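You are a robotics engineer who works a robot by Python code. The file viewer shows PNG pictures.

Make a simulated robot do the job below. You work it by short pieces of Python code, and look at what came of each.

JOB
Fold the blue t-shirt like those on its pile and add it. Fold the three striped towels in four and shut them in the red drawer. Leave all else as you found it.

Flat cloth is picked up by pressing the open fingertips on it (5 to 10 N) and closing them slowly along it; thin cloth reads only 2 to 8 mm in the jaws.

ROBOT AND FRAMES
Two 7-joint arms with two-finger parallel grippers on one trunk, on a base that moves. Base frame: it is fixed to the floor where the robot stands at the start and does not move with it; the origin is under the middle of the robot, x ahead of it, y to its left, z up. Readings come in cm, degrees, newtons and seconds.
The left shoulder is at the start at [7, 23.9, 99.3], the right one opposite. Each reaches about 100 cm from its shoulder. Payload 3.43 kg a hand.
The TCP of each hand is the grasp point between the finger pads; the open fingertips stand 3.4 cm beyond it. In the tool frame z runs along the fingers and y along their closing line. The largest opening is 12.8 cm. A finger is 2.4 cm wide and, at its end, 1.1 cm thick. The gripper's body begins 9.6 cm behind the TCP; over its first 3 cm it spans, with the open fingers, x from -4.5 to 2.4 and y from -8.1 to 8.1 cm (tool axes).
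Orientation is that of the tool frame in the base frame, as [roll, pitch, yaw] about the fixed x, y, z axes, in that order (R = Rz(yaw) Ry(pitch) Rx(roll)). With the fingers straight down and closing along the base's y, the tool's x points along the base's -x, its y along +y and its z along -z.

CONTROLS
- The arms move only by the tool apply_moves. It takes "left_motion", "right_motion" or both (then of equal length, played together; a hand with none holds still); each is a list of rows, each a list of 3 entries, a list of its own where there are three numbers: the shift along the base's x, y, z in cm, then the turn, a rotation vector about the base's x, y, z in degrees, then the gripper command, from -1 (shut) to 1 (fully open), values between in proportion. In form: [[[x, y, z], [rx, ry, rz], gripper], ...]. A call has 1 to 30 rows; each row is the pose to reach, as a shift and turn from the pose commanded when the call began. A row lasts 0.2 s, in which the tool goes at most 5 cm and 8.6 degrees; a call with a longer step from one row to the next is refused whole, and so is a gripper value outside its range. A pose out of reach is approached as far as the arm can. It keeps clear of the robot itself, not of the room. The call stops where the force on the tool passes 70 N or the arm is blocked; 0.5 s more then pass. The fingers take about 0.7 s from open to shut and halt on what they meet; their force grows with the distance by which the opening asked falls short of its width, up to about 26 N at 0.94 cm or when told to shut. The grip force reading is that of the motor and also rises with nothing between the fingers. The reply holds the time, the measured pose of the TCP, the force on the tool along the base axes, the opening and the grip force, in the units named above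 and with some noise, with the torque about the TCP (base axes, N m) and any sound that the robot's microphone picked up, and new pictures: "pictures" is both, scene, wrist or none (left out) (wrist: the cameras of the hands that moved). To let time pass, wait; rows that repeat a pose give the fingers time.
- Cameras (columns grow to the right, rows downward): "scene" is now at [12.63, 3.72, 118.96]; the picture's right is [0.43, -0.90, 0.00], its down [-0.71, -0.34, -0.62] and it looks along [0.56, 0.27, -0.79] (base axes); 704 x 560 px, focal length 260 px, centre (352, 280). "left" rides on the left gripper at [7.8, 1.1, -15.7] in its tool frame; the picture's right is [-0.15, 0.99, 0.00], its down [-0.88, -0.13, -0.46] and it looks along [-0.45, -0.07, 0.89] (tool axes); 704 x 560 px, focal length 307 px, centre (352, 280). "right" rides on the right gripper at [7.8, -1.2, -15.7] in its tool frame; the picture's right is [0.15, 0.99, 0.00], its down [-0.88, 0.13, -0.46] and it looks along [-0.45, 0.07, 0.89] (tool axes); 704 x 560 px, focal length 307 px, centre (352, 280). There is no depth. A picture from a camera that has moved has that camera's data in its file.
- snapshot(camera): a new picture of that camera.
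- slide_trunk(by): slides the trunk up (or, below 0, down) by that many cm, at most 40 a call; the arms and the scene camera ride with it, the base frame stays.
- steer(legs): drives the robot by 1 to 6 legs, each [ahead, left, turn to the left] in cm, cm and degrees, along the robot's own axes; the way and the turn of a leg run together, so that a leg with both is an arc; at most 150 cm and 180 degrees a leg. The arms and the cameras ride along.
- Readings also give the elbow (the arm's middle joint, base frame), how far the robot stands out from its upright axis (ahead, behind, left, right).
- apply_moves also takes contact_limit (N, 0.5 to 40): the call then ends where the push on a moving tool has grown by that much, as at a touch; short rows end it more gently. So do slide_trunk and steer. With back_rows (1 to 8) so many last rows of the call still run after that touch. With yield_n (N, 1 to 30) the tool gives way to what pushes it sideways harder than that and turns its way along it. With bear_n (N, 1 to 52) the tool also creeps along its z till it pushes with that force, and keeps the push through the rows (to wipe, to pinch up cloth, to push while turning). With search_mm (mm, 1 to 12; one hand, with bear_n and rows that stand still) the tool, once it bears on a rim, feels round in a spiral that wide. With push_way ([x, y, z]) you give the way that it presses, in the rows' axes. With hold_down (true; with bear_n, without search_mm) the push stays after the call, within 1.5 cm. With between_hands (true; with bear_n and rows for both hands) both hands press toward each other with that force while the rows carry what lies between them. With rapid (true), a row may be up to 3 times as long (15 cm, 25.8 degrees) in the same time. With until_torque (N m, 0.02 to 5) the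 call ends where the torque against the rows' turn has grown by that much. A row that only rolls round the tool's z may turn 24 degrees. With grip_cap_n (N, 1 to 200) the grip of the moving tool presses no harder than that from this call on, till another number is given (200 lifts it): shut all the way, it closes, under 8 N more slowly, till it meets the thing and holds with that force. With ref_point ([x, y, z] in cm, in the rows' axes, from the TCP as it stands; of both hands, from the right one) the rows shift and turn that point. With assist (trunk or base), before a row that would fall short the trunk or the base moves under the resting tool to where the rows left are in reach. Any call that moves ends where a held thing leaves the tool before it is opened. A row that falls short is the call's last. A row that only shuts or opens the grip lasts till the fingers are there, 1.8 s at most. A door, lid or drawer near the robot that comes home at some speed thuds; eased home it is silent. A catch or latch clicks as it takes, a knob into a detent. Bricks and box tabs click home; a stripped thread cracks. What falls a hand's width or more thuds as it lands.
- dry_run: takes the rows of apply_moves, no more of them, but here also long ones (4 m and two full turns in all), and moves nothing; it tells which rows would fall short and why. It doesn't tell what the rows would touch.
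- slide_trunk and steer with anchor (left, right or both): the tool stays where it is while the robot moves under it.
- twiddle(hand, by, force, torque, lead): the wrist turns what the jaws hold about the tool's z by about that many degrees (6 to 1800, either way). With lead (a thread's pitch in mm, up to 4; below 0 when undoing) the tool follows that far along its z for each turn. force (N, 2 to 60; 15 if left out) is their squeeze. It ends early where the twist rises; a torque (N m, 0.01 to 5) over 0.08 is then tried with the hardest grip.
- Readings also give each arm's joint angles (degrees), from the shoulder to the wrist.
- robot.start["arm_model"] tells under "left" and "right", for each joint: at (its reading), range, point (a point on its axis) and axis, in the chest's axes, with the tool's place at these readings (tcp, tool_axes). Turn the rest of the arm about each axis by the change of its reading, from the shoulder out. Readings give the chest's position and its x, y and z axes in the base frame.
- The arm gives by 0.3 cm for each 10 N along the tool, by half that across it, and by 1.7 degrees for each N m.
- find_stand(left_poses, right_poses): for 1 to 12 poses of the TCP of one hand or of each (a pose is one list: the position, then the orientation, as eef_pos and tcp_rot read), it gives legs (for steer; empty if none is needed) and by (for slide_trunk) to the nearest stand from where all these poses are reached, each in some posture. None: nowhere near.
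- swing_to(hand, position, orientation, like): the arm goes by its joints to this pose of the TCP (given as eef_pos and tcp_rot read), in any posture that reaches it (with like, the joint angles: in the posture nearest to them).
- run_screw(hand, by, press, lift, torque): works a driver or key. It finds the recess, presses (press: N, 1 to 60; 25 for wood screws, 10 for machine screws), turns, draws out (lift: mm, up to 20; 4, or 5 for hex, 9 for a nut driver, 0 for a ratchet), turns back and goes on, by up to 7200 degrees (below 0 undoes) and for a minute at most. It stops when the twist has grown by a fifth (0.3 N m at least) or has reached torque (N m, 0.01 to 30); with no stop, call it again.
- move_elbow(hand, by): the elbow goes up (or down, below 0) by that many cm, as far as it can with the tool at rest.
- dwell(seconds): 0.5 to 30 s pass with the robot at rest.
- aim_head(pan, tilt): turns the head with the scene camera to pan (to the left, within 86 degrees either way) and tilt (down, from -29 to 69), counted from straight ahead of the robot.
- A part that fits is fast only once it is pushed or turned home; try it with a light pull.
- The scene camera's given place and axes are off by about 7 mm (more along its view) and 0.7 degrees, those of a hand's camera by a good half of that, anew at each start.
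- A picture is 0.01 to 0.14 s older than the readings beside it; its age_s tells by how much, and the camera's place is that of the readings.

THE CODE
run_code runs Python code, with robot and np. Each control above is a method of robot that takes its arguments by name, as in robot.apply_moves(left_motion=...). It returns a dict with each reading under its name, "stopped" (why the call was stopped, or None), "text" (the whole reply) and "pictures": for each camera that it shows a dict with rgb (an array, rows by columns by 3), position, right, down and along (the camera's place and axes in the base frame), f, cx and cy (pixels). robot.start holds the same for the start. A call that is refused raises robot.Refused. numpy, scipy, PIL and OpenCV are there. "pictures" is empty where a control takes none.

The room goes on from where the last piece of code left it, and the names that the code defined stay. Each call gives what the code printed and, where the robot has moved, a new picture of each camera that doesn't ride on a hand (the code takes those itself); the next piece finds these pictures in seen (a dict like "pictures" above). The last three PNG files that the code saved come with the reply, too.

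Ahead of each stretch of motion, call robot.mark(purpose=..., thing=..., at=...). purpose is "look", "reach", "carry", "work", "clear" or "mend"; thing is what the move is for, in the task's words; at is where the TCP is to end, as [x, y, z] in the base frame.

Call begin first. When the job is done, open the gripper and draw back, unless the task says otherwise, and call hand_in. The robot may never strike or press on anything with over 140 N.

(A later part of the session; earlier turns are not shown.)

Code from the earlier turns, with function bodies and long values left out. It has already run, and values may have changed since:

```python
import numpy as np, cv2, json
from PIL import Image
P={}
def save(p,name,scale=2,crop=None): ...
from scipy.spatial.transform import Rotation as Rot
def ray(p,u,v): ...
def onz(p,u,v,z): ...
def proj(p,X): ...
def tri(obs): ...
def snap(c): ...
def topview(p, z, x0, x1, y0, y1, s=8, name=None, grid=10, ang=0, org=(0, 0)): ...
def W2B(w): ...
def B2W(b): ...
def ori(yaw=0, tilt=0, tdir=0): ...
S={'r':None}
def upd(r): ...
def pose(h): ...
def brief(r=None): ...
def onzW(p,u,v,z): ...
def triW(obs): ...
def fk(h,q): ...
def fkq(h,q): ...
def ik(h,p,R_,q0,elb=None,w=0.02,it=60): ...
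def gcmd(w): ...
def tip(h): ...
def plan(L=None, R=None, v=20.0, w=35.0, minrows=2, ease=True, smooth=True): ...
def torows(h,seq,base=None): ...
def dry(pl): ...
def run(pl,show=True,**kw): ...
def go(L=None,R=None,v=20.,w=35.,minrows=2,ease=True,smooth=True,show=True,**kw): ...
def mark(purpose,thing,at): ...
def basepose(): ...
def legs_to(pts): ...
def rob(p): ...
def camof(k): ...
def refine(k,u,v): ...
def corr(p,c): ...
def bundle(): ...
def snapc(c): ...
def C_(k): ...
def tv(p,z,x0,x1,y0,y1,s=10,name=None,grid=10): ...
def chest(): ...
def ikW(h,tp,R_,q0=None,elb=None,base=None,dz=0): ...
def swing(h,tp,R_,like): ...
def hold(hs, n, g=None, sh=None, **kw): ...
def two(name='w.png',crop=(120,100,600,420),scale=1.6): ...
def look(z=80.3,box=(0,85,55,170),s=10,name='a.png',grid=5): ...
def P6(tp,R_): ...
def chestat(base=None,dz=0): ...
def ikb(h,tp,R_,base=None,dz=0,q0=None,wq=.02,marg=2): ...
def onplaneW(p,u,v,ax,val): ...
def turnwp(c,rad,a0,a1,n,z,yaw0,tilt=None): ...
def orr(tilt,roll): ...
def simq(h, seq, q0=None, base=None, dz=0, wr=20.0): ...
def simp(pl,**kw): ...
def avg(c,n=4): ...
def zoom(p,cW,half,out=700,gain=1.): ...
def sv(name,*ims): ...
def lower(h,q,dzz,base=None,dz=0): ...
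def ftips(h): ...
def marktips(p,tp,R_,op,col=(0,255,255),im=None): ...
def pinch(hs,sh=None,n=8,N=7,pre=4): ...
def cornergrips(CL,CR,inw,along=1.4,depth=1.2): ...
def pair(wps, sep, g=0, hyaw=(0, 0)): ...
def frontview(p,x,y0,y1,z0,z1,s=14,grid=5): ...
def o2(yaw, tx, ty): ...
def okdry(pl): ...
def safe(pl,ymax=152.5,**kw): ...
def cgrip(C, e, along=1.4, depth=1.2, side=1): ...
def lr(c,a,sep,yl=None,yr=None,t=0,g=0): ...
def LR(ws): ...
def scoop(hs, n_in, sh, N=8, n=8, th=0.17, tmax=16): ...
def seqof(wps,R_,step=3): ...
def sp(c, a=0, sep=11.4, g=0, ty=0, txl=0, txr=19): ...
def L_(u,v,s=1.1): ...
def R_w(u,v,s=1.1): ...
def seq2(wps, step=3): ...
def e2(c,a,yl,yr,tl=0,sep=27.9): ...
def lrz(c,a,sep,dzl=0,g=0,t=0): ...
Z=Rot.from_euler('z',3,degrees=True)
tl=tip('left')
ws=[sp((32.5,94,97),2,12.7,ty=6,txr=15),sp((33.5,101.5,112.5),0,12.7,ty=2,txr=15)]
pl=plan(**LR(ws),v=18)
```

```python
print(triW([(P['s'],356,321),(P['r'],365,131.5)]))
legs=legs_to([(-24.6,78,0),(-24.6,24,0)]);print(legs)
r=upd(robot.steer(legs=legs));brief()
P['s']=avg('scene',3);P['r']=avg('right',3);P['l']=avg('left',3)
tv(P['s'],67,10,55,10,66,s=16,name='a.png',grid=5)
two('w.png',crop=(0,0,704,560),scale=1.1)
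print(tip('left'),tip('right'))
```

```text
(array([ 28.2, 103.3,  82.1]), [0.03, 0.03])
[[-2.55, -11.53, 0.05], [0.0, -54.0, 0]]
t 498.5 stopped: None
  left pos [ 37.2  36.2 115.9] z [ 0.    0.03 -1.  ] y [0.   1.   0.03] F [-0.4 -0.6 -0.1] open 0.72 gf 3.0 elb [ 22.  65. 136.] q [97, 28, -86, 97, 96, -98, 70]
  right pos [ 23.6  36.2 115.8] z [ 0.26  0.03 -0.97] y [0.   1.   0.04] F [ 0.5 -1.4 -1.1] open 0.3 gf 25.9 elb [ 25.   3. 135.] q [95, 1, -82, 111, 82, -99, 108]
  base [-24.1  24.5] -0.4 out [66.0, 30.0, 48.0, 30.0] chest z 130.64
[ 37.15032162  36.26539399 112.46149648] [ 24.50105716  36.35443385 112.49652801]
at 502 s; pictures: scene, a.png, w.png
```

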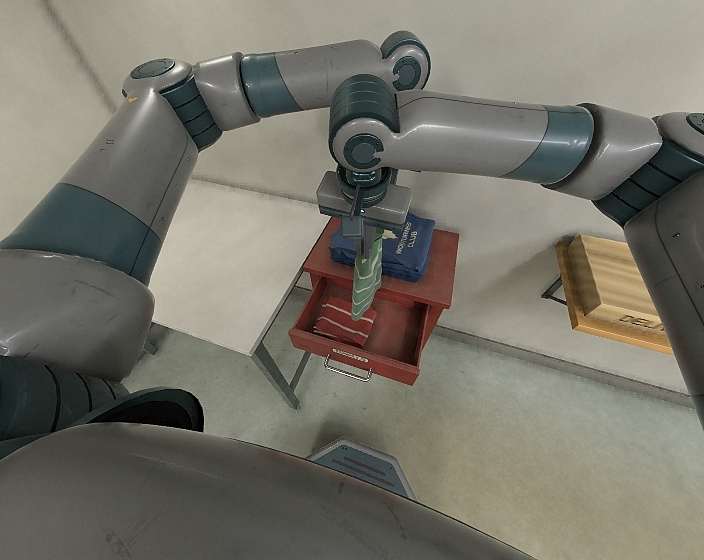

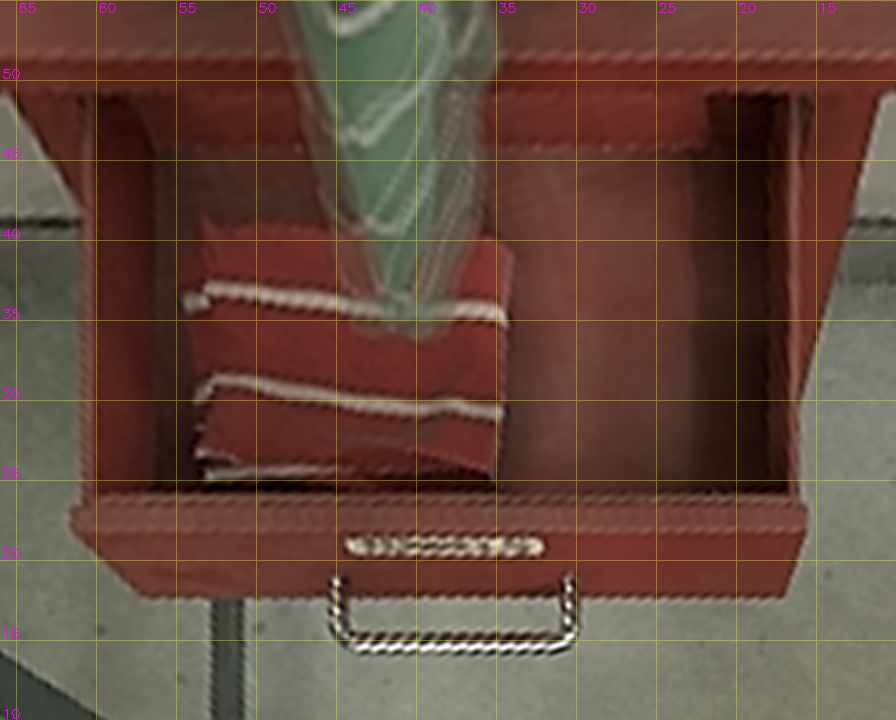

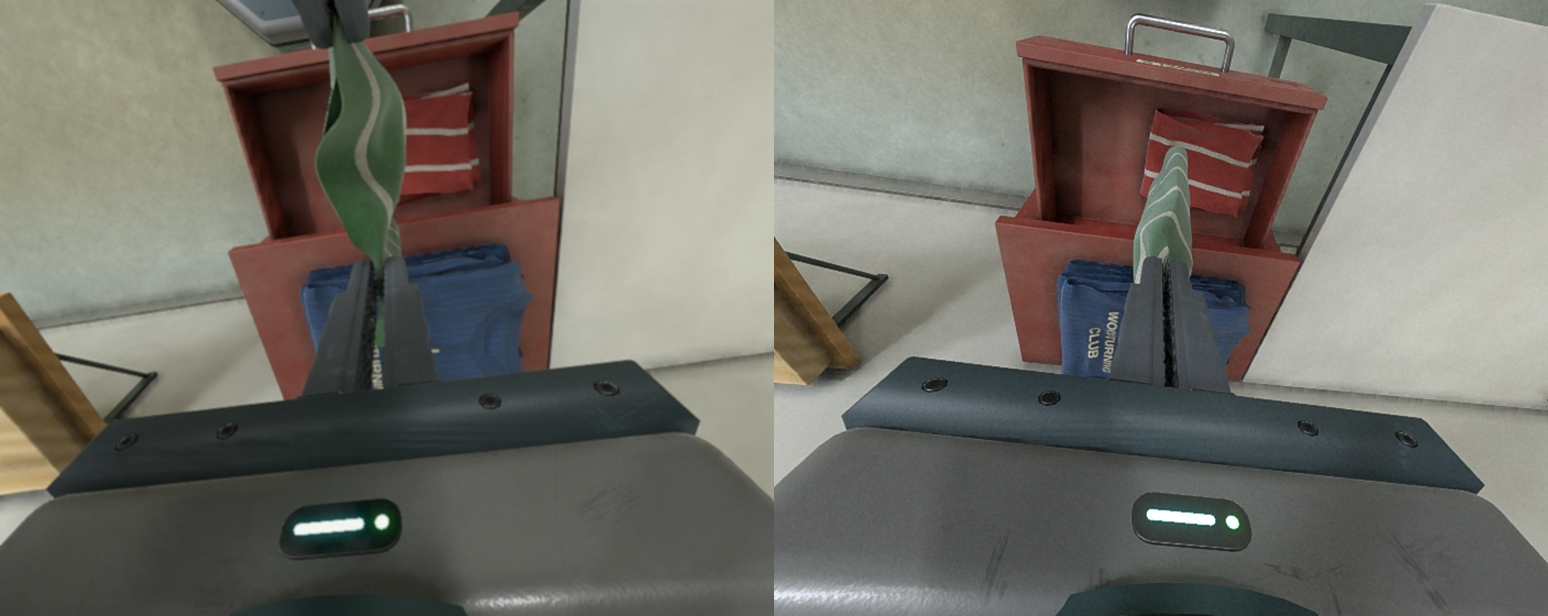

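```python
P['s']=avg('scene',3);P['r']=avg('right',2);P['l']=avg('left',2)
sv('z.png',zoom(P['s'],(33,36,88),45,700,1.2),zoom(P['l'],(39,36,90),60,700,1.2))
```

```text
at 502 s; pictures: z.png
```

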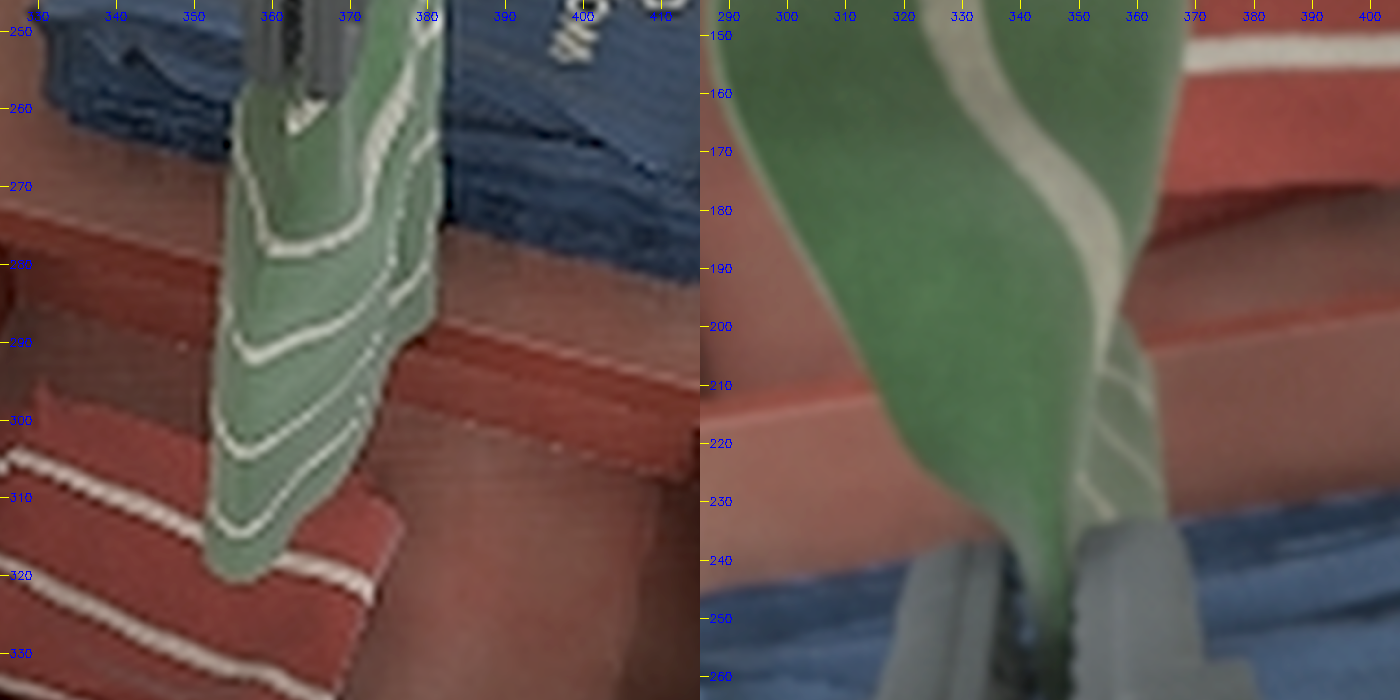

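```python
for z in (82.5,84.5): print(z,onzW(P['l'],362,206,z),onzW(P['s'],380.5,287,z),onzW(P['s'],356,321,z),onzW(P['s'],371,305,z))
tv(P['l'],76.3,14,48,10,60,s=18,name='l.png',grid=2)
```

```text
82.5 [41.5 38.4 82.5] [39.7 34.2 82.5] [25.4 37.9 82.5] [32.1 35.2 82.5]
84.5 [41.  38.3 84.5] [38.2 34.  84.5] [24.3 37.5 84.5] [30.8 35.  84.5]
at 502 s; pictures: l.png
```

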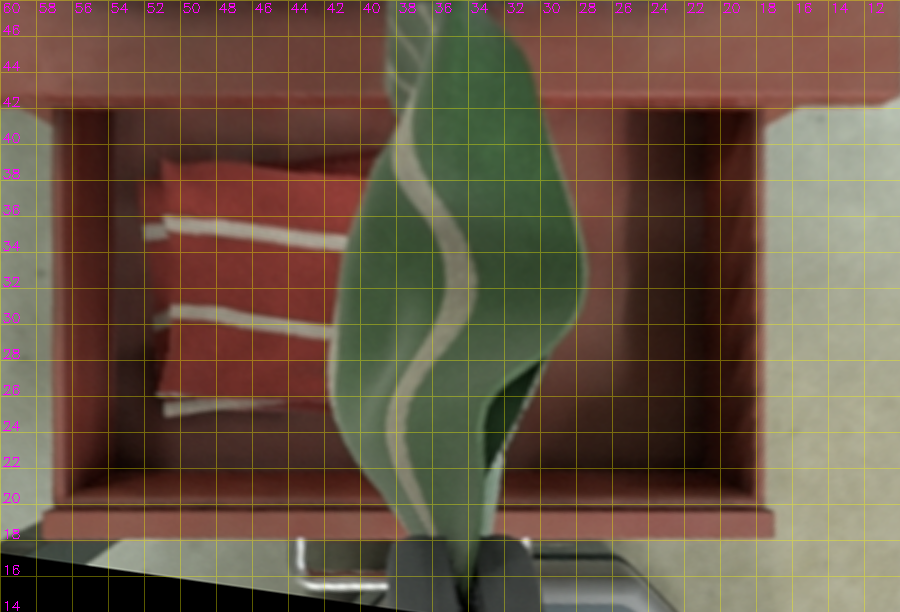

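```python
def spz(c,a=0,sep=13.0,g=0,ty=0,txr=14,dzr=0):
    l,r=sp(c,a,sep,g,ty,0,txr);return l,(r[0]+[0,0,dzr],r[1],r[2])
mark('work','green striped towel',(37,18.4,81.3))
ws=[spz((29.5,37,107),dzr=.7),spz((29.7,36.5,100),dzr=1),spz((29.9,33,95.6),dzr=1),spz((30.1,29,93),dzr=1),spz((30.3,25.3,89.9),dzr=1),spz((30.6,20.7,84.9),dzr=.8),spz((30.8,18.0,81.3),dzr=.6)]
pl=plan(**LR(ws),v=11,w=25)
simp(pl);print(len(pl['left']))
safe(pl)
P['s']=avg('scene',3)
two('w.png',crop=(0,0,704,560),scale=1.1)
tv(P['l'],67.2,18,46,14,44,s=26,name='l.png',grid=2)
```

```text
SIM left end q [ 72.   4. -98.  71.  75. -76.  71.] elb [ 24.  48. 117.] elb ymax 68.0 zmin 117.0 err 0.0 margin [74. 27. 49. 43. 68. 18. 98.]
SIM right end q [  72.   24. -108.  119.   49.  -80.  103.] elb [ 21. -14. 117.] elb ymax 4.0 zmin 117.0 err 0.0 margin [76. 22. 39. 23. 82. 16. 62.]
20
t 507.0 stopped: None
  left pos [37.3 17.8 84.7] z [-0.  0. -1.] y [0. 1. 0.] F [-0.8  0.1  0.6] open 0.72 gf 2.9 elb [ 23.  48. 117.] q [72, 4, -97, 72, 75, -77, 71]
  right pos [23.5 17.9 85.2] z [ 0.24  0.   -0.97] y [0.   1.   0.01] F [ 0.3 -1.9 -0.8] open 0.3 gf 26.3 elb [ 20. -15. 117.] q [72, 25, -108, 120, 48, -80, 104]
  base [-24.1  24.5] -0.4 out [67.0, 30.0, 31.0, 46.0] chest z 130.55
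  >> left joints allow a turn about the tool's z of: [240.0, -130.0]
  >> right joints allow a turn about the tool's z of: [120.0, -300.0]
at 507 s; pictures: scene, w.png, l.png
```

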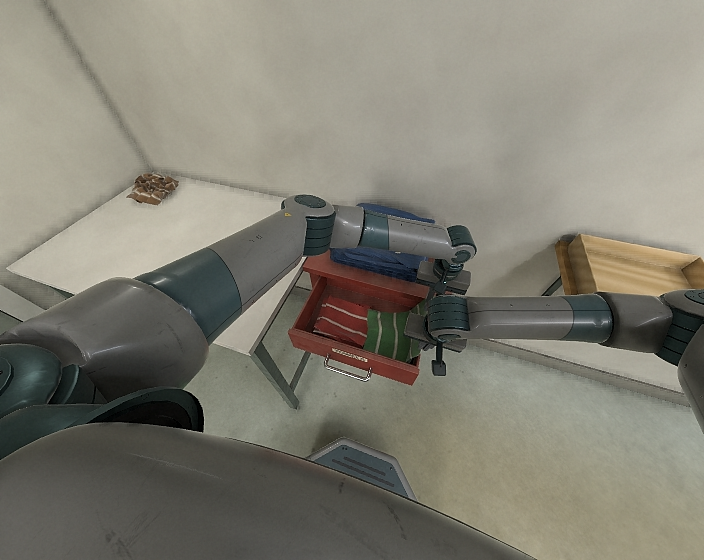

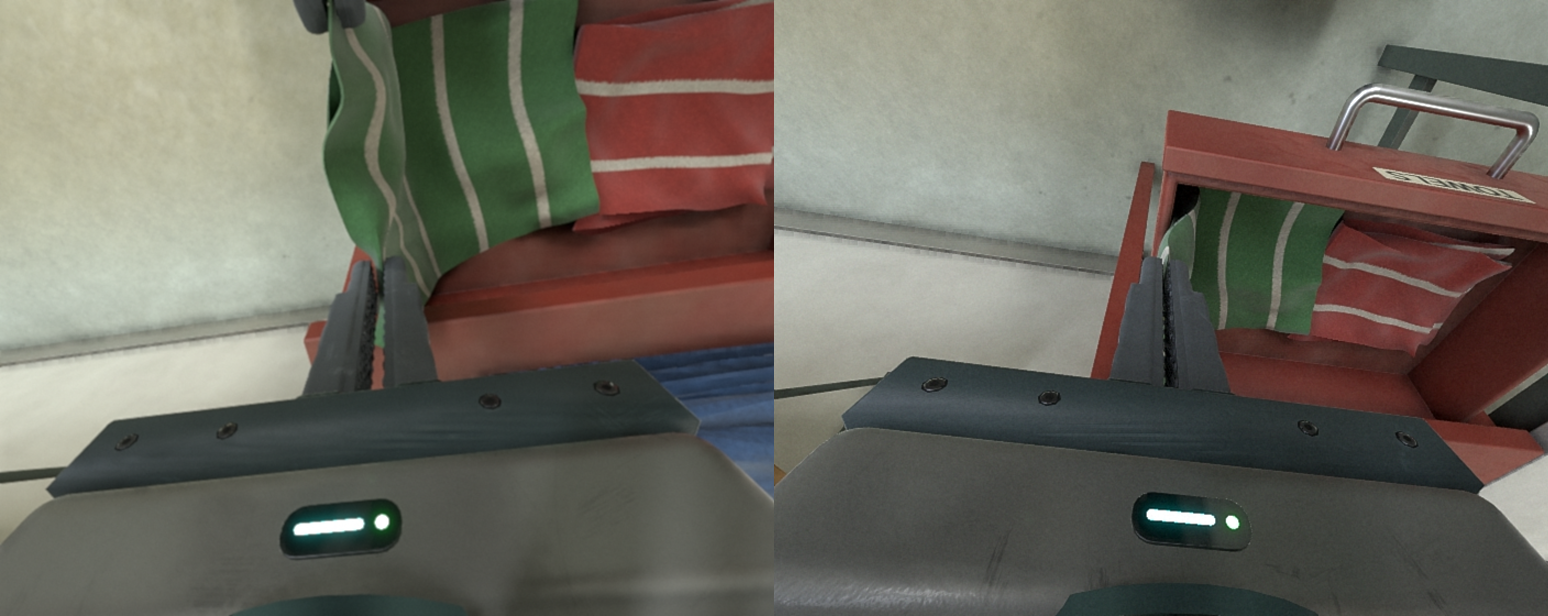

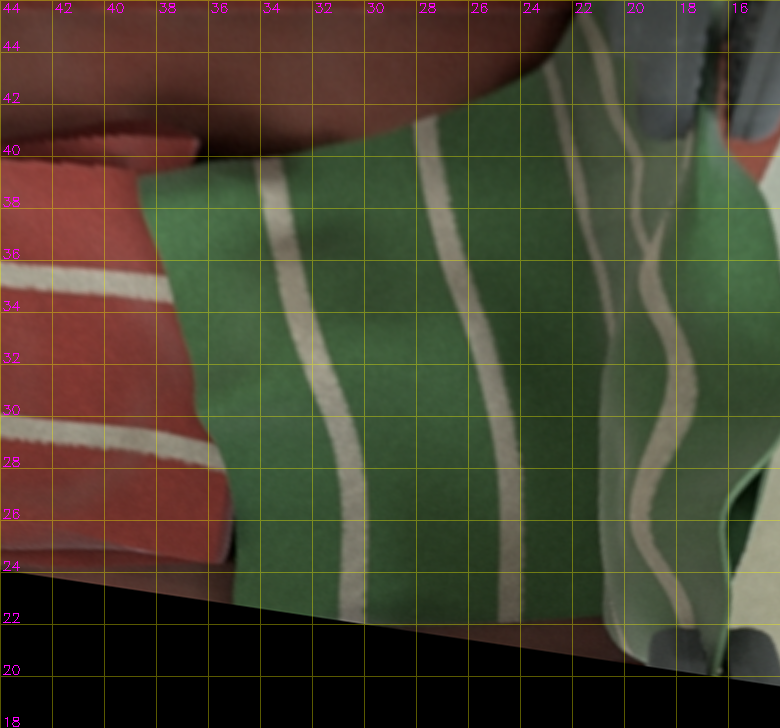

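```python
print(triW([L_(599,211),R_w(1311,334)]),triW([L_(546,226),R_w(1270,328)]))
def two_(l,r,ty=0,g=0,yaw=0):
    Zz=Rot.from_euler('z',yaw,degrees=True)
    return (np.array(l,float),Zz*o2(0,-3,ty),g),(np.array(r,float),Zz*o2(0,10,ty),g)
mark('work','green striped towel',(37,33.3,71.4))
ws=[two_((37.2,23,80.8),(24.2,22.5,80.8),-3),two_((37.1,29.5,77.3),(24.1,28.5,76.3),-10,yaw=3),two_((37.0,33.4,73),(24.0,32.4,71.3),-15,yaw=4),two_((37.0,33.3,71.3),(24.0,32.3,69.5),-15,yaw=4)]
pl=plan(**LR(ws),v=11,w=25)
simp(pl);print(okdry(pl))
```

```text
(array([38.4, 37.4, 69.5]), [0.11, 0.11]) (array([39.5, 33.2, 68.3]), [0.06, 0.06])
SIM left end q [ 60.  26. -93.  76.  79. -58.  53.] elb [ 18.  64. 111.] elb ymax 65.0 zmin 111.0 err 0.0 margin [ 98.  28.  50.  64.  85.  38. 102.]
SIM right end q [  62.   -7. -114.   79.   55.  -83.   94.] elb [ 19.   8. 109.] elb ymax 8.0 zmin 109.0 err 0.0 margin [ 98.  16.  33.  26. 108.  30.  69.]
True
at 507 s; pictures: scene
```

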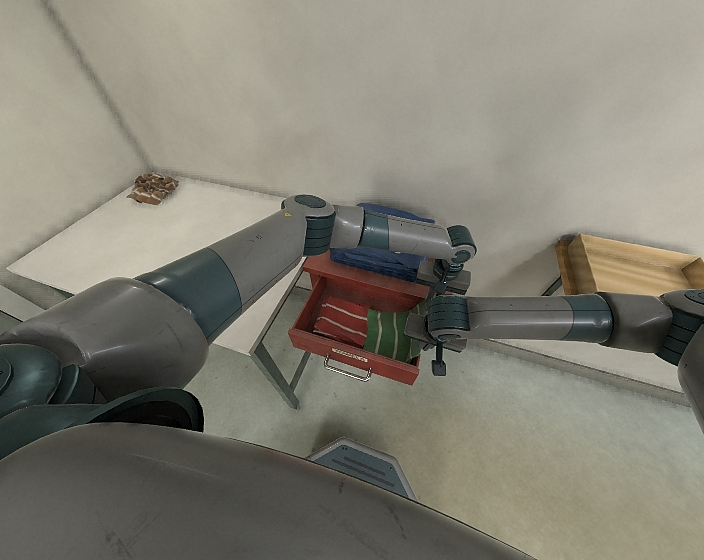

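```python
ws=[two_((37.2,23.3,80.8),(24.2,22.5,80.8),-3),two_((37.1,30.2,77.3),(24.1,28.6,76.3),-10,yaw=4),two_((36.9,34.2,73),(24.0,32.5,71.3),-15,yaw=6),two_((36.8,34.1,71.3),(24.0,32.4,69.5),-15,yaw=6)]
pl=plan(**LR(ws),v=11,w=25)
safe(pl,show=False)
print(S['r']['left_force'],S['r']['right_force'])
mark('clear','green striped towel',(36,38,86))
ws=[two_((36.8,34.6,71.5),(24.0,32.9,69.8),-15,2.8,6),two_((36.7,37.3,72.3),(24.0,35.0,71.3),-12,3.0,6),two_((36.5,38,77),(24.2,36.3,77),-5,3.6,4),two_((36.5,37,86),(24,36,86),0,3.6,0)]
pl=plan(**LR(ws),v=11,w=25,smooth=False)
safe(pl)
P['s']=avg('scene',3)
two('w.png',crop=(0,0,704,560),scale=1.1)
tv(P['l'],69,18,46,14,58,s=24,name='l.png',grid=2)
```

```text
[-0.8, 1.2, 0.3] [-0.4, -1.3, 0.2]
t 513.6 stopped: None
  left pos [36.7 37.  89.4] z [-0.06  0.   -1.  ] y [ 0.  1. -0.] F [-0.6 -0.   0.4] open 3.6 gf 0.1 elb [ 21.  65. 121.] q [76, 28, -95, 91, 80, -80, 64]
  right pos [23.4 36.  89.3] z [ 0.17 -0.   -0.99] y [-0.  1. -0.] F [-0.1 -1.6 -0.3] open 3.6 gf 0.1 elb [ 23.   3. 118.] q [73, 1, -100, 102, 61, -86, 104]
  base [-24.1  24.5] -0.4 out [68.0, 30.0, 49.0, 30.0] chest z 130.69
  >> left joints allow a turn about the tool's z of: [230.0, -110.0]
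  >> right joints allow a turn about the tool's z of: [90.0, -290.0]
at 514 s; pictures: scene, w.png, l.png
```

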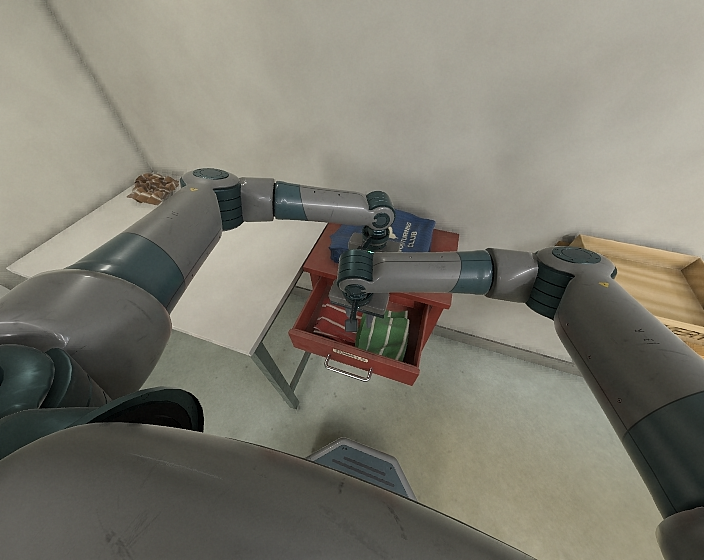

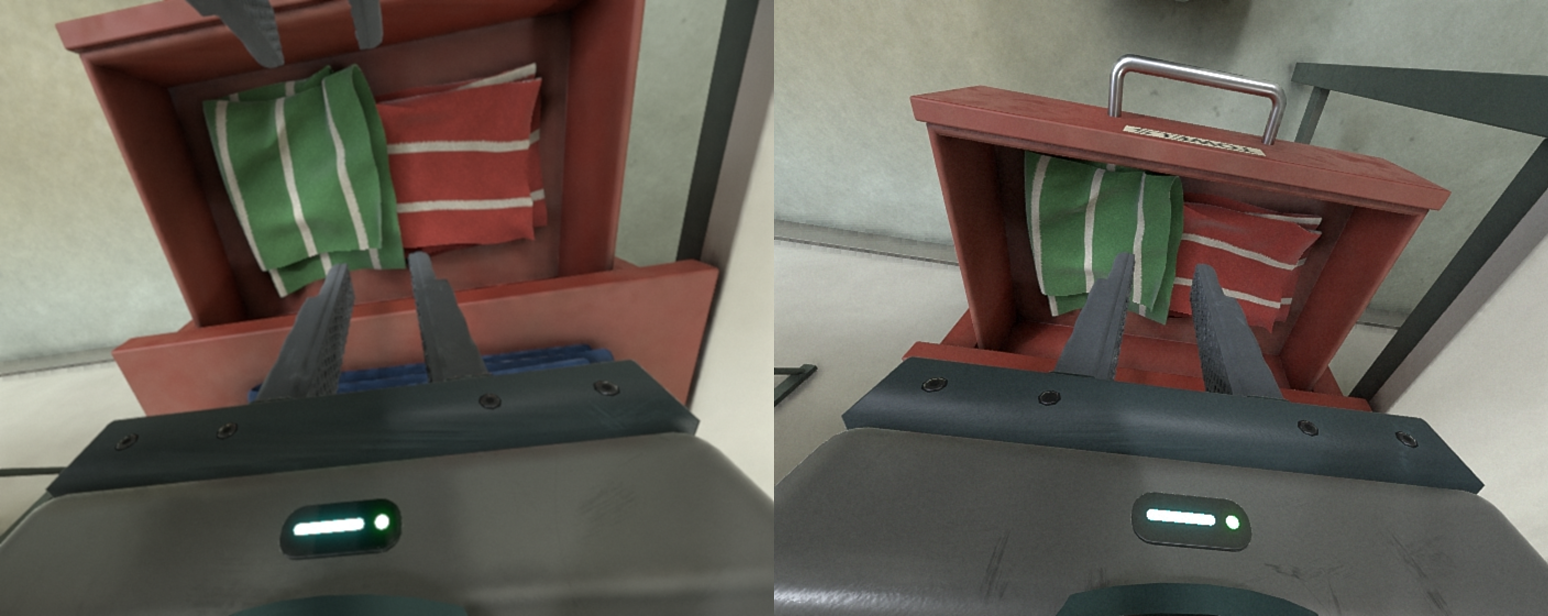

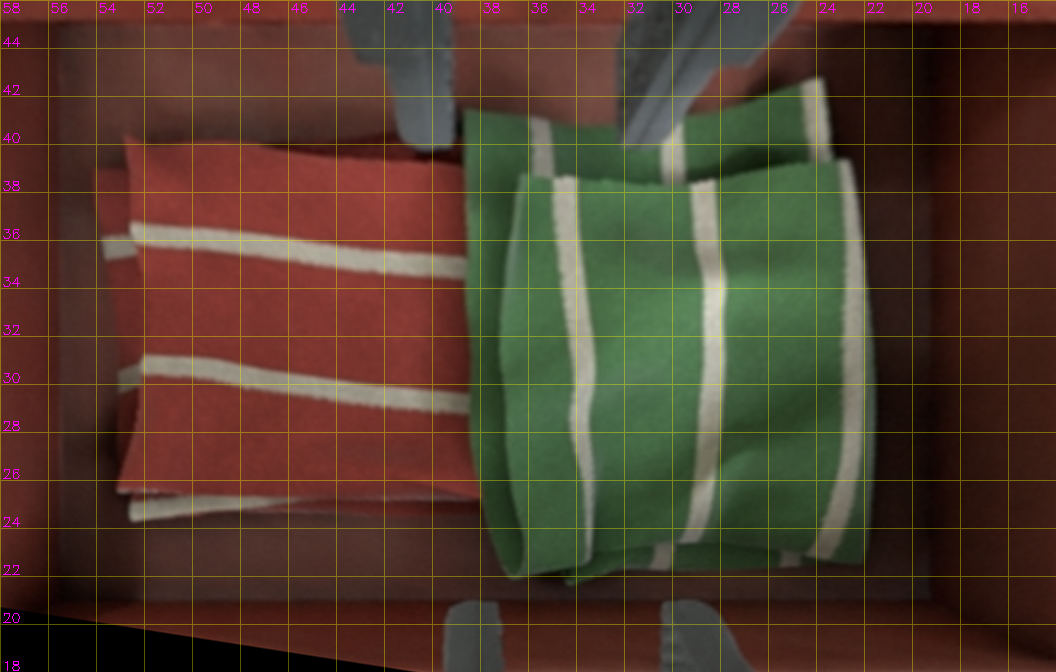

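```python
P['l']=avg('left',4);P['r']=avg('right',4)
sv('z.png',zoom(P['l'],(32,30,70),120,800,1.2),zoom(P['r'],(32,30,70),95,800,1.2))
```

```text
at 514 s; pictures: z.png
```

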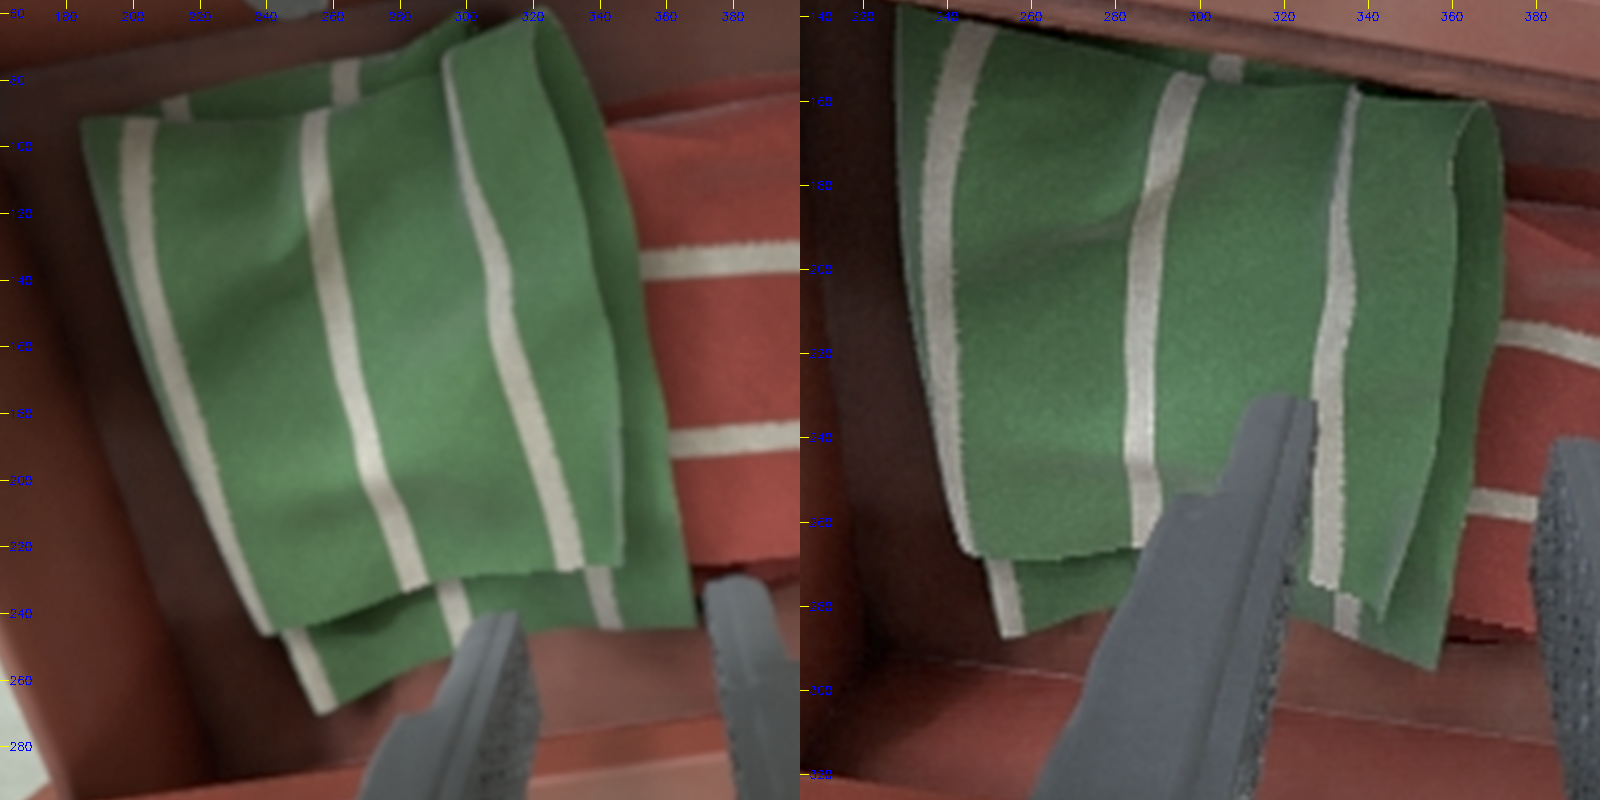

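```python
for nm,a,b in [('fold far top',(240,246),(245,267.5)),('fold far inner',(256.5,270),(255,287)),('stripe1 far',(331,227),(330,276)),('top corner',(347,225),(343.5,283)),('2nd corner',(369,244),(356.5,294.5)),('near tube top',(325,58),(367,160)),('stripe1 near',(294,73),(337,157)),('stripe2 near',(255,89),(297,153.5)),('stripe3 near',(202,91),(247,142))]:
    print(nm,triW([(P['l'],*a),(P['r'],*b)]))
```

```text
fold far top (array([39.2, 22.8, 69.2]), [0.1, 0.1])
fold far inner (array([42.7, 23.9, 69. ]), [0.03, 0.03])
stripe1 far (array([38.5, 34.4, 69.5]), [0.02, 0.02])
top corner (array([38.2, 36.4, 71. ]), [0.07, 0.07])
2nd corner (array([41.4, 38.6, 69.1]), [0.04, 0.04])
near tube top (array([22.2, 36.7, 70.2]), [0.17, 0.17])
stripe1 near (array([22.7, 33.5, 69.2]), [0.1, 0.1])
stripe2 near (array([23.3, 29. , 68.4]), [0.1, 0.1])
stripe3 near (array([22.7, 23.8, 69.1]), [0.1, 0.1])
at 514 s; pictures: none, as the robot has not moved
```

```python
mark('reach','brown striped towel',(55,144,80.2))
legs=legs_to([(-24.4,80,0),(-17.5,93.5,0)]);print(legs)
r=upd(robot.steer(legs=legs));brief()
P['s']=avg('scene',5)
tv(P['s'],80.8,40,80,128,166,s=22,name='a.png',grid=5)
two('w.png',crop=(0,0,704,560),scale=1.1)
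```

```text
[[-0.46, 55.51, 0.35], [6.9, 13.5, 0]]
t 518.6 stopped: None
  left pos [ 42.8 106.1  89.4] z [-0.06 -0.   -1.  ] y [-0.01  1.    0.  ] F [-0.4  0.4  0.5] open 3.6 gf 0.0 elb [ 27. 134. 121.] q [76, 28, -95, 91, 80, -80, 65]
  right pos [ 29.7 104.9  89.3] z [ 0.17  0.   -0.99] y [-0.01  1.   -0.  ] F [-0.3 -1.5 -0.5] open 3.6 gf 0.1 elb [ 30.  72. 118.] q [73, 1, -100, 102, 61, -86, 104]
  base [-17.9  92.8] 0.2 out [68.0, 30.0, 49.0, 30.0] chest z 130.69
at 519 s; pictures: scene, a.png, w.png
```

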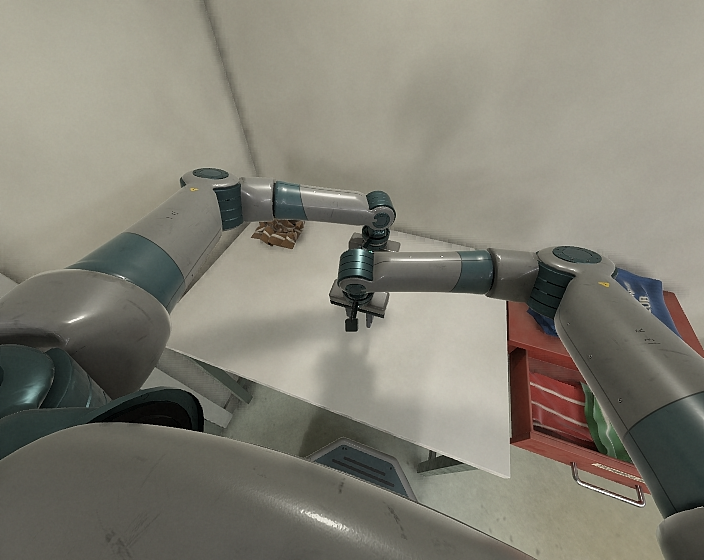

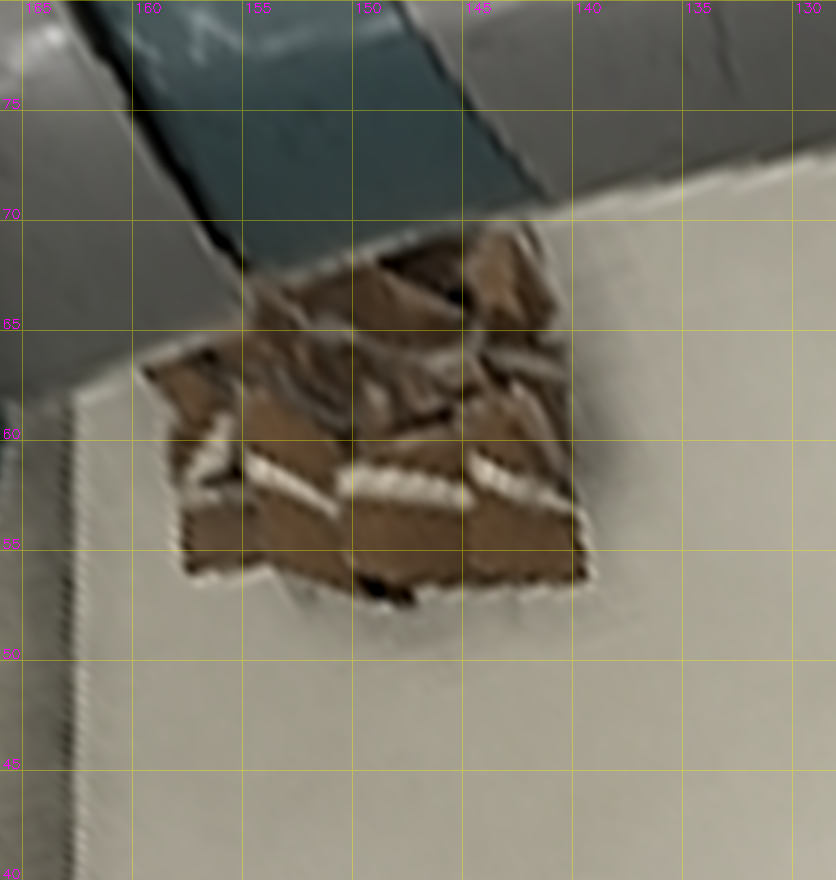

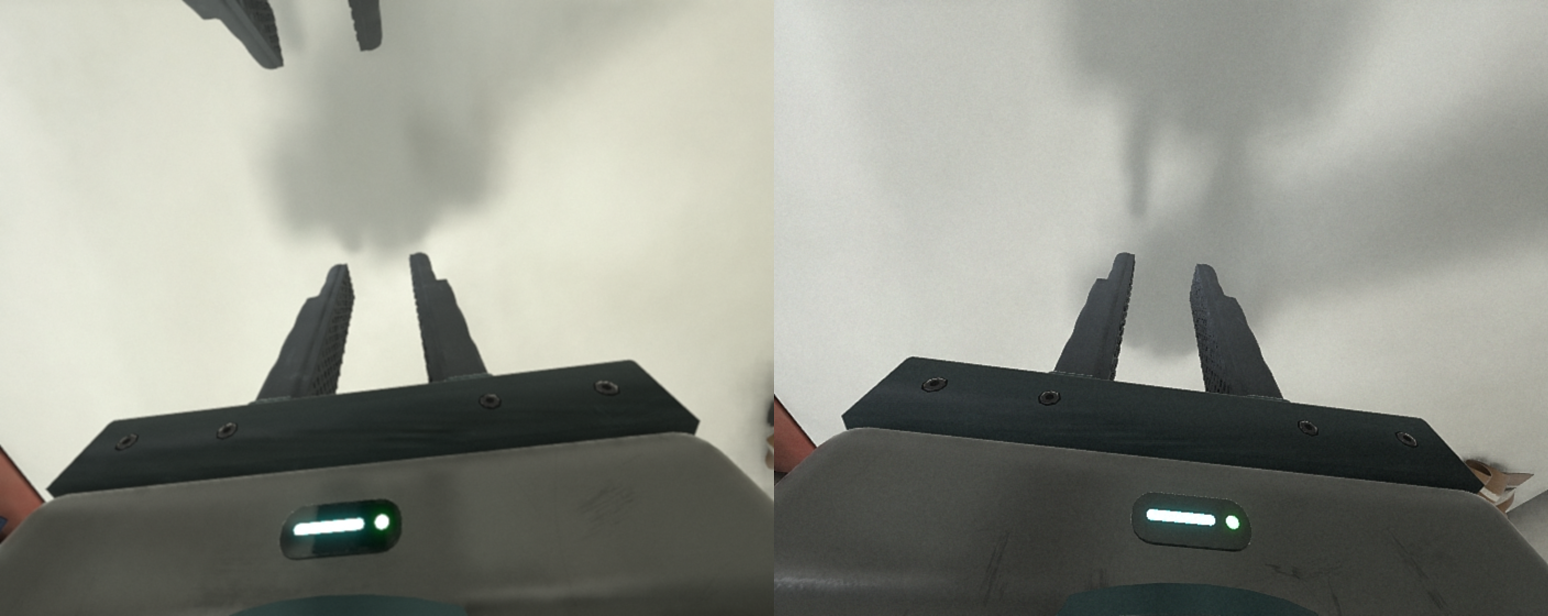

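```python
mark('reach','brown striped towel corner',(55,140.6,80.2))
pl=plan(L=[((50,125,89),ori(0),3.6),((54.8,140.5,87),ori(0,2,90),3.6)],R=[((30,90,88),o2(5,5,0),3.6),((30,79,89),ori(10),3.6)],v=25)
simp(pl)
safe(pl)
P['l']=avg('left',4);P['s']=avg('scene',4)
tv(P['l'],80.4,46,70,132,164,s=28,name='l.png',grid=2)
Image.fromarray(P['l']['rgb']).resize((1056,840)).save('w.png')
Image.fromarray(zoom(P['s'],(60,148,81),35,700,1.2)).save('z.png')
```

```text
SIM left end q [ 77.  41. -92.  53.  87. -75.  12.] elb [ 22. 143. 123.] elb ymax 144.0 zmin 121.0 err 0.0 margin [ 92.  52.  52.  51.  77.  35. 110.]
SIM right end q [  78.   37. -100.  120.   73.  -80.   77.] elb [ 25.  46. 123.] elb ymax 71.0 zmin 118.0 err 0.0 margin [92. 26. 47. 24. 91. 29. 69.]
t 521.3 stopped: None
  left pos [ 54.8 140.4  90.4] z [-0.    0.04 -1.  ] y [-0.    1.    0.04] F [-0.3 -0.2  1.1] open 3.6 gf 0.1 elb [ 22. 143. 123.] q [77, 42, -92, 54, 86, -76, 13]
  right pos [30.  79.  92.4] z [-0.  0. -1.] y [-0.17  0.98  0.  ] F [ 0.2 -0.4  0.4] open 3.6 gf 0.0 elb [ 25.  46. 123.] q [78, 37, -100, 121, 73, -80, 77]
  base [-17.9  92.8] 0.2 out [78.0, 30.0, 57.0, 54.0] chest z 130.72
  >> left joints allow a turn about the tool's z of: [180.0, -160.0]
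  >> right joints allow a turn about the tool's z of: [100.0, -250.0]
at 521 s; pictures: scene, l.png, w.png, z.png
```

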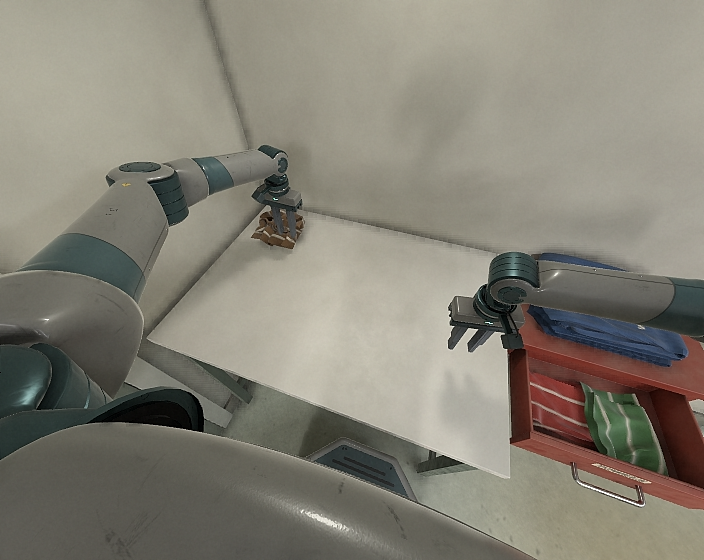

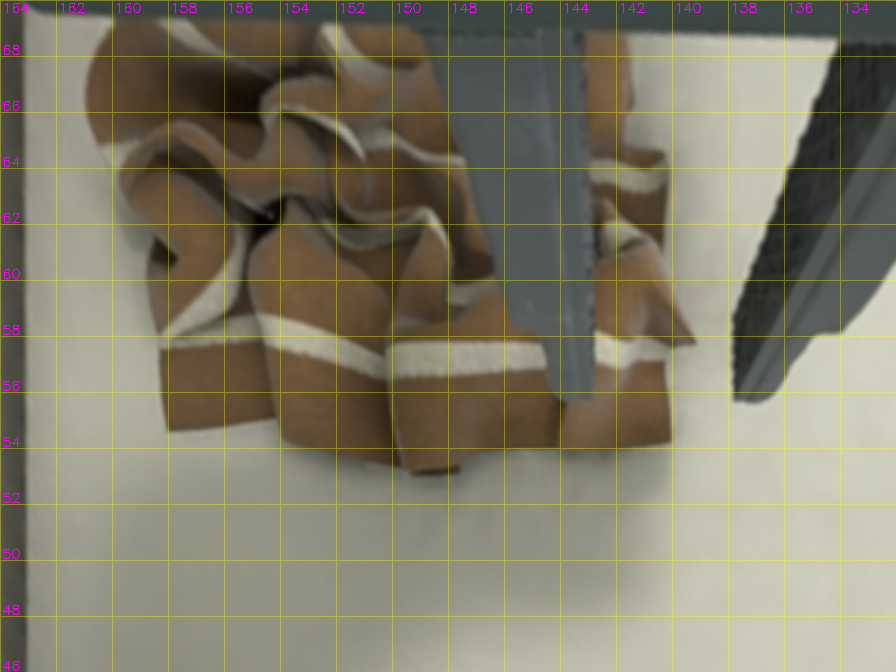

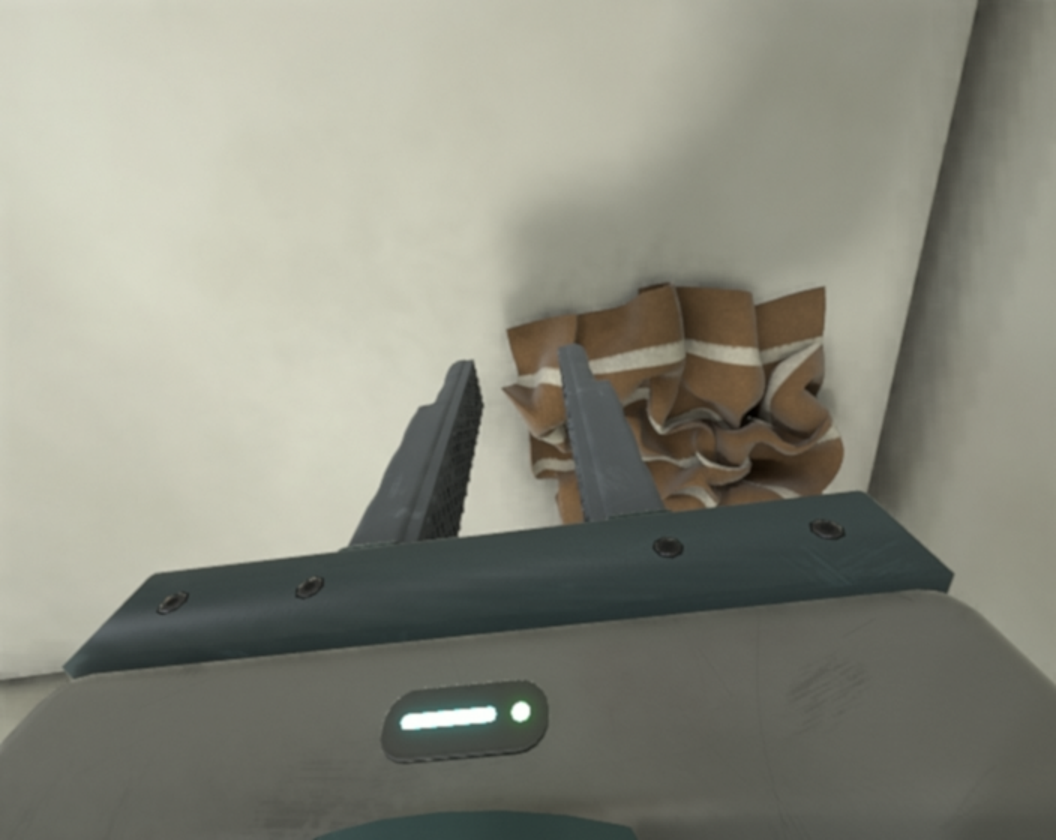

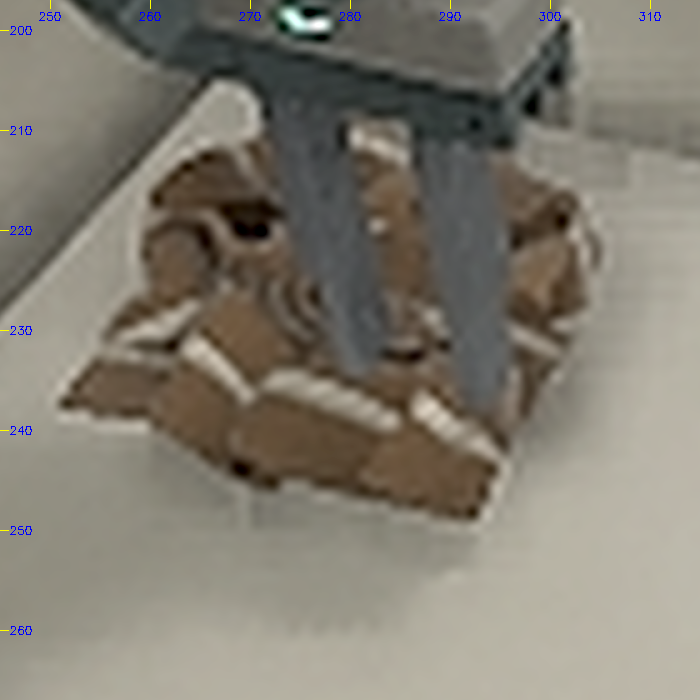

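```python
print(triW([(P['s'],293,249),(P['l'],507/1.5,329/1.5)]))
g,n,hd=cgrip((54.1,140.0),(1,0.06),along=1.4,depth=1.05,side=1);g[2]=81.0;print(g,hd)
pl=plan(L=[(g,ori(hd-90,3,hd),3.3)],v=12)
simp(pl)
safe(pl,show=False)
r=pinch(['left'],sh={'left':n*1.1},N=7)
brief()
P['l']=avg('left',3)
sv('z.png',zoom(P['l'],tip('left'),150,800,1.3))
```

```text
(array([ 54.5, 139.9,  79.8]), [0.16, 0.16])
[ 55.43459988 141.13196429  81.        ] 93.43363036245051
SIM left end q [ 72.  36. -92.  42.  86. -71.  10.] elb [ 24. 140. 119.] elb ymax 143.0 zmin 119.0 err 0.0 margin [ 94.  59.  55.  40.  78.  40. 160.]
touch {'left': [55.47, 141.17, 80.32]} {'left': [-0.3, -0.7, 4.0]}
t 526.5 stopped: None
  left pos [ 55.5 142.   83.8] z [ 0.    0.05 -1.  ] y [-0.06  1.    0.05] F [-0.3 -2.4  7.8] open 0.33 gf 5.7 elb [ 23. 140. 119.] q [71, 36, -90, 41, 85, -71, 9]
  right pos [30.  78.9 92.4] z [-0.  0. -1.] y [-0.17  0.98  0.  ] F [ 0.1 -0.4  0.5] open 3.6 gf 0.1 elb [ 25.  46. 123.] q [78, 37, -100, 121, 73, -80, 77]
  base [-17.9  92.8] 0.2 out [78.0, 30.0, 55.0, 54.0] chest z 130.72
  >> left joints allow a turn about the tool's z of: [180.0, -160.0]
at 526 s; pictures: scene, z.png
```

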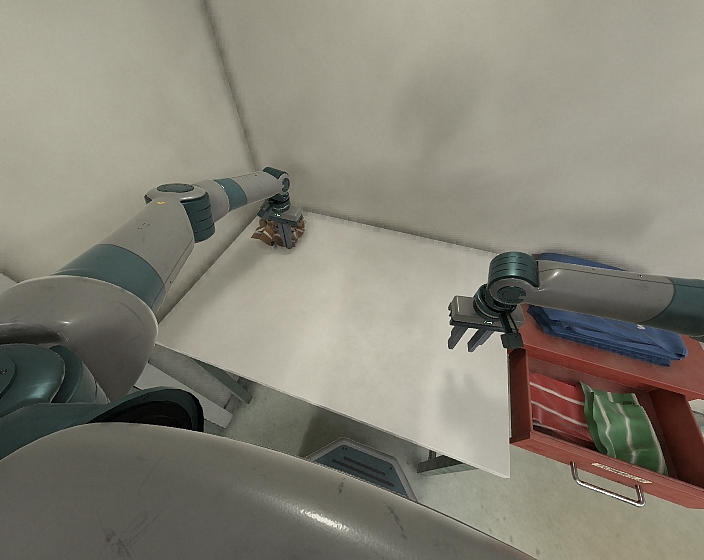

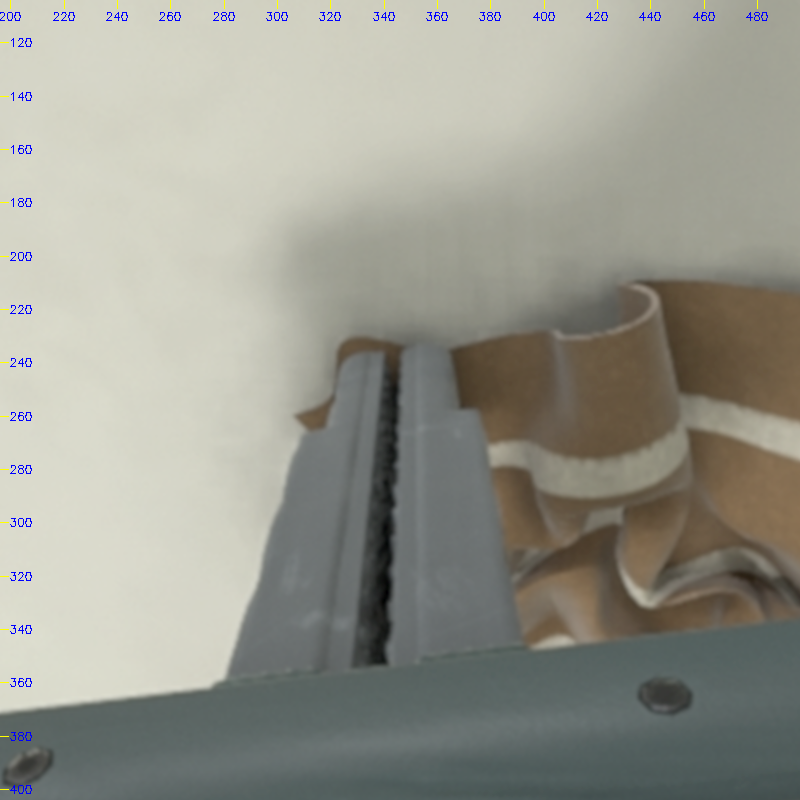

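```python
mark('work','brown striped towel',(27,100,83))
pl=plan(L=[((52.5,138,82.3),ori(2),0),((41,122,83),ori(0),0),((27,100,83),ori(0),0)],R=[(None,None,None),((28,77,89),None,None),((25,76,89),ori(5),3.6)],v=18)
simp(pl)
safe(pl)
P['s']=avg('scene',4)
tv(P['s'],80.6,5,80,75,166,s=11,name='a.png',grid=5)
two('w.png',crop=(0,0,704,560),scale=1.1)
```

```text
SIM left end q [ 66.  27. -96. 117.  63. -85.  92.] elb [ 25. 133. 115.] elb ymax 146.0 zmin 115.0 err 0.0 margin [99. 50. 51. 27. 79. 30. 80.]
SIM right end q [  77.   42. -101.  130.   69.  -81.   86.] elb [ 22.  43. 122.] elb ymax 46.0 zmin 122.0 err 0.0 margin [92. 60. 46. 14. 91. 34. 86.]
t 531.3 stopped: None
  left pos [ 26.9 100.2  86.1] z [-0.  0. -1.] y [0. 1. 0.] F [-0.6 -0.4  0. ] open 0.21 gf 2.1 elb [ 25. 134. 114.] q [66, 27, -96, 117, 63, -85, 92]
  right pos [25.1 76.1 92.4] z [ 0. -0. -1.] y [-0.09  1.   -0.  ] F [-0.2 -1.   0.3] open 3.6 gf 0.1 elb [ 22.  43. 122.] q [76, 42, -101, 130, 69, -82, 86]
  base [-17.9  92.8] 0.2 out [53.0, 30.0, 47.0, 58.0] chest z 130.76
  >> left joints allow a turn about the tool's z of: [280.0, -100.0]
  >> right joints allow a turn about the tool's z of: [90.0, -270.0]
at 531 s; pictures: scene, a.png, w.png
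```

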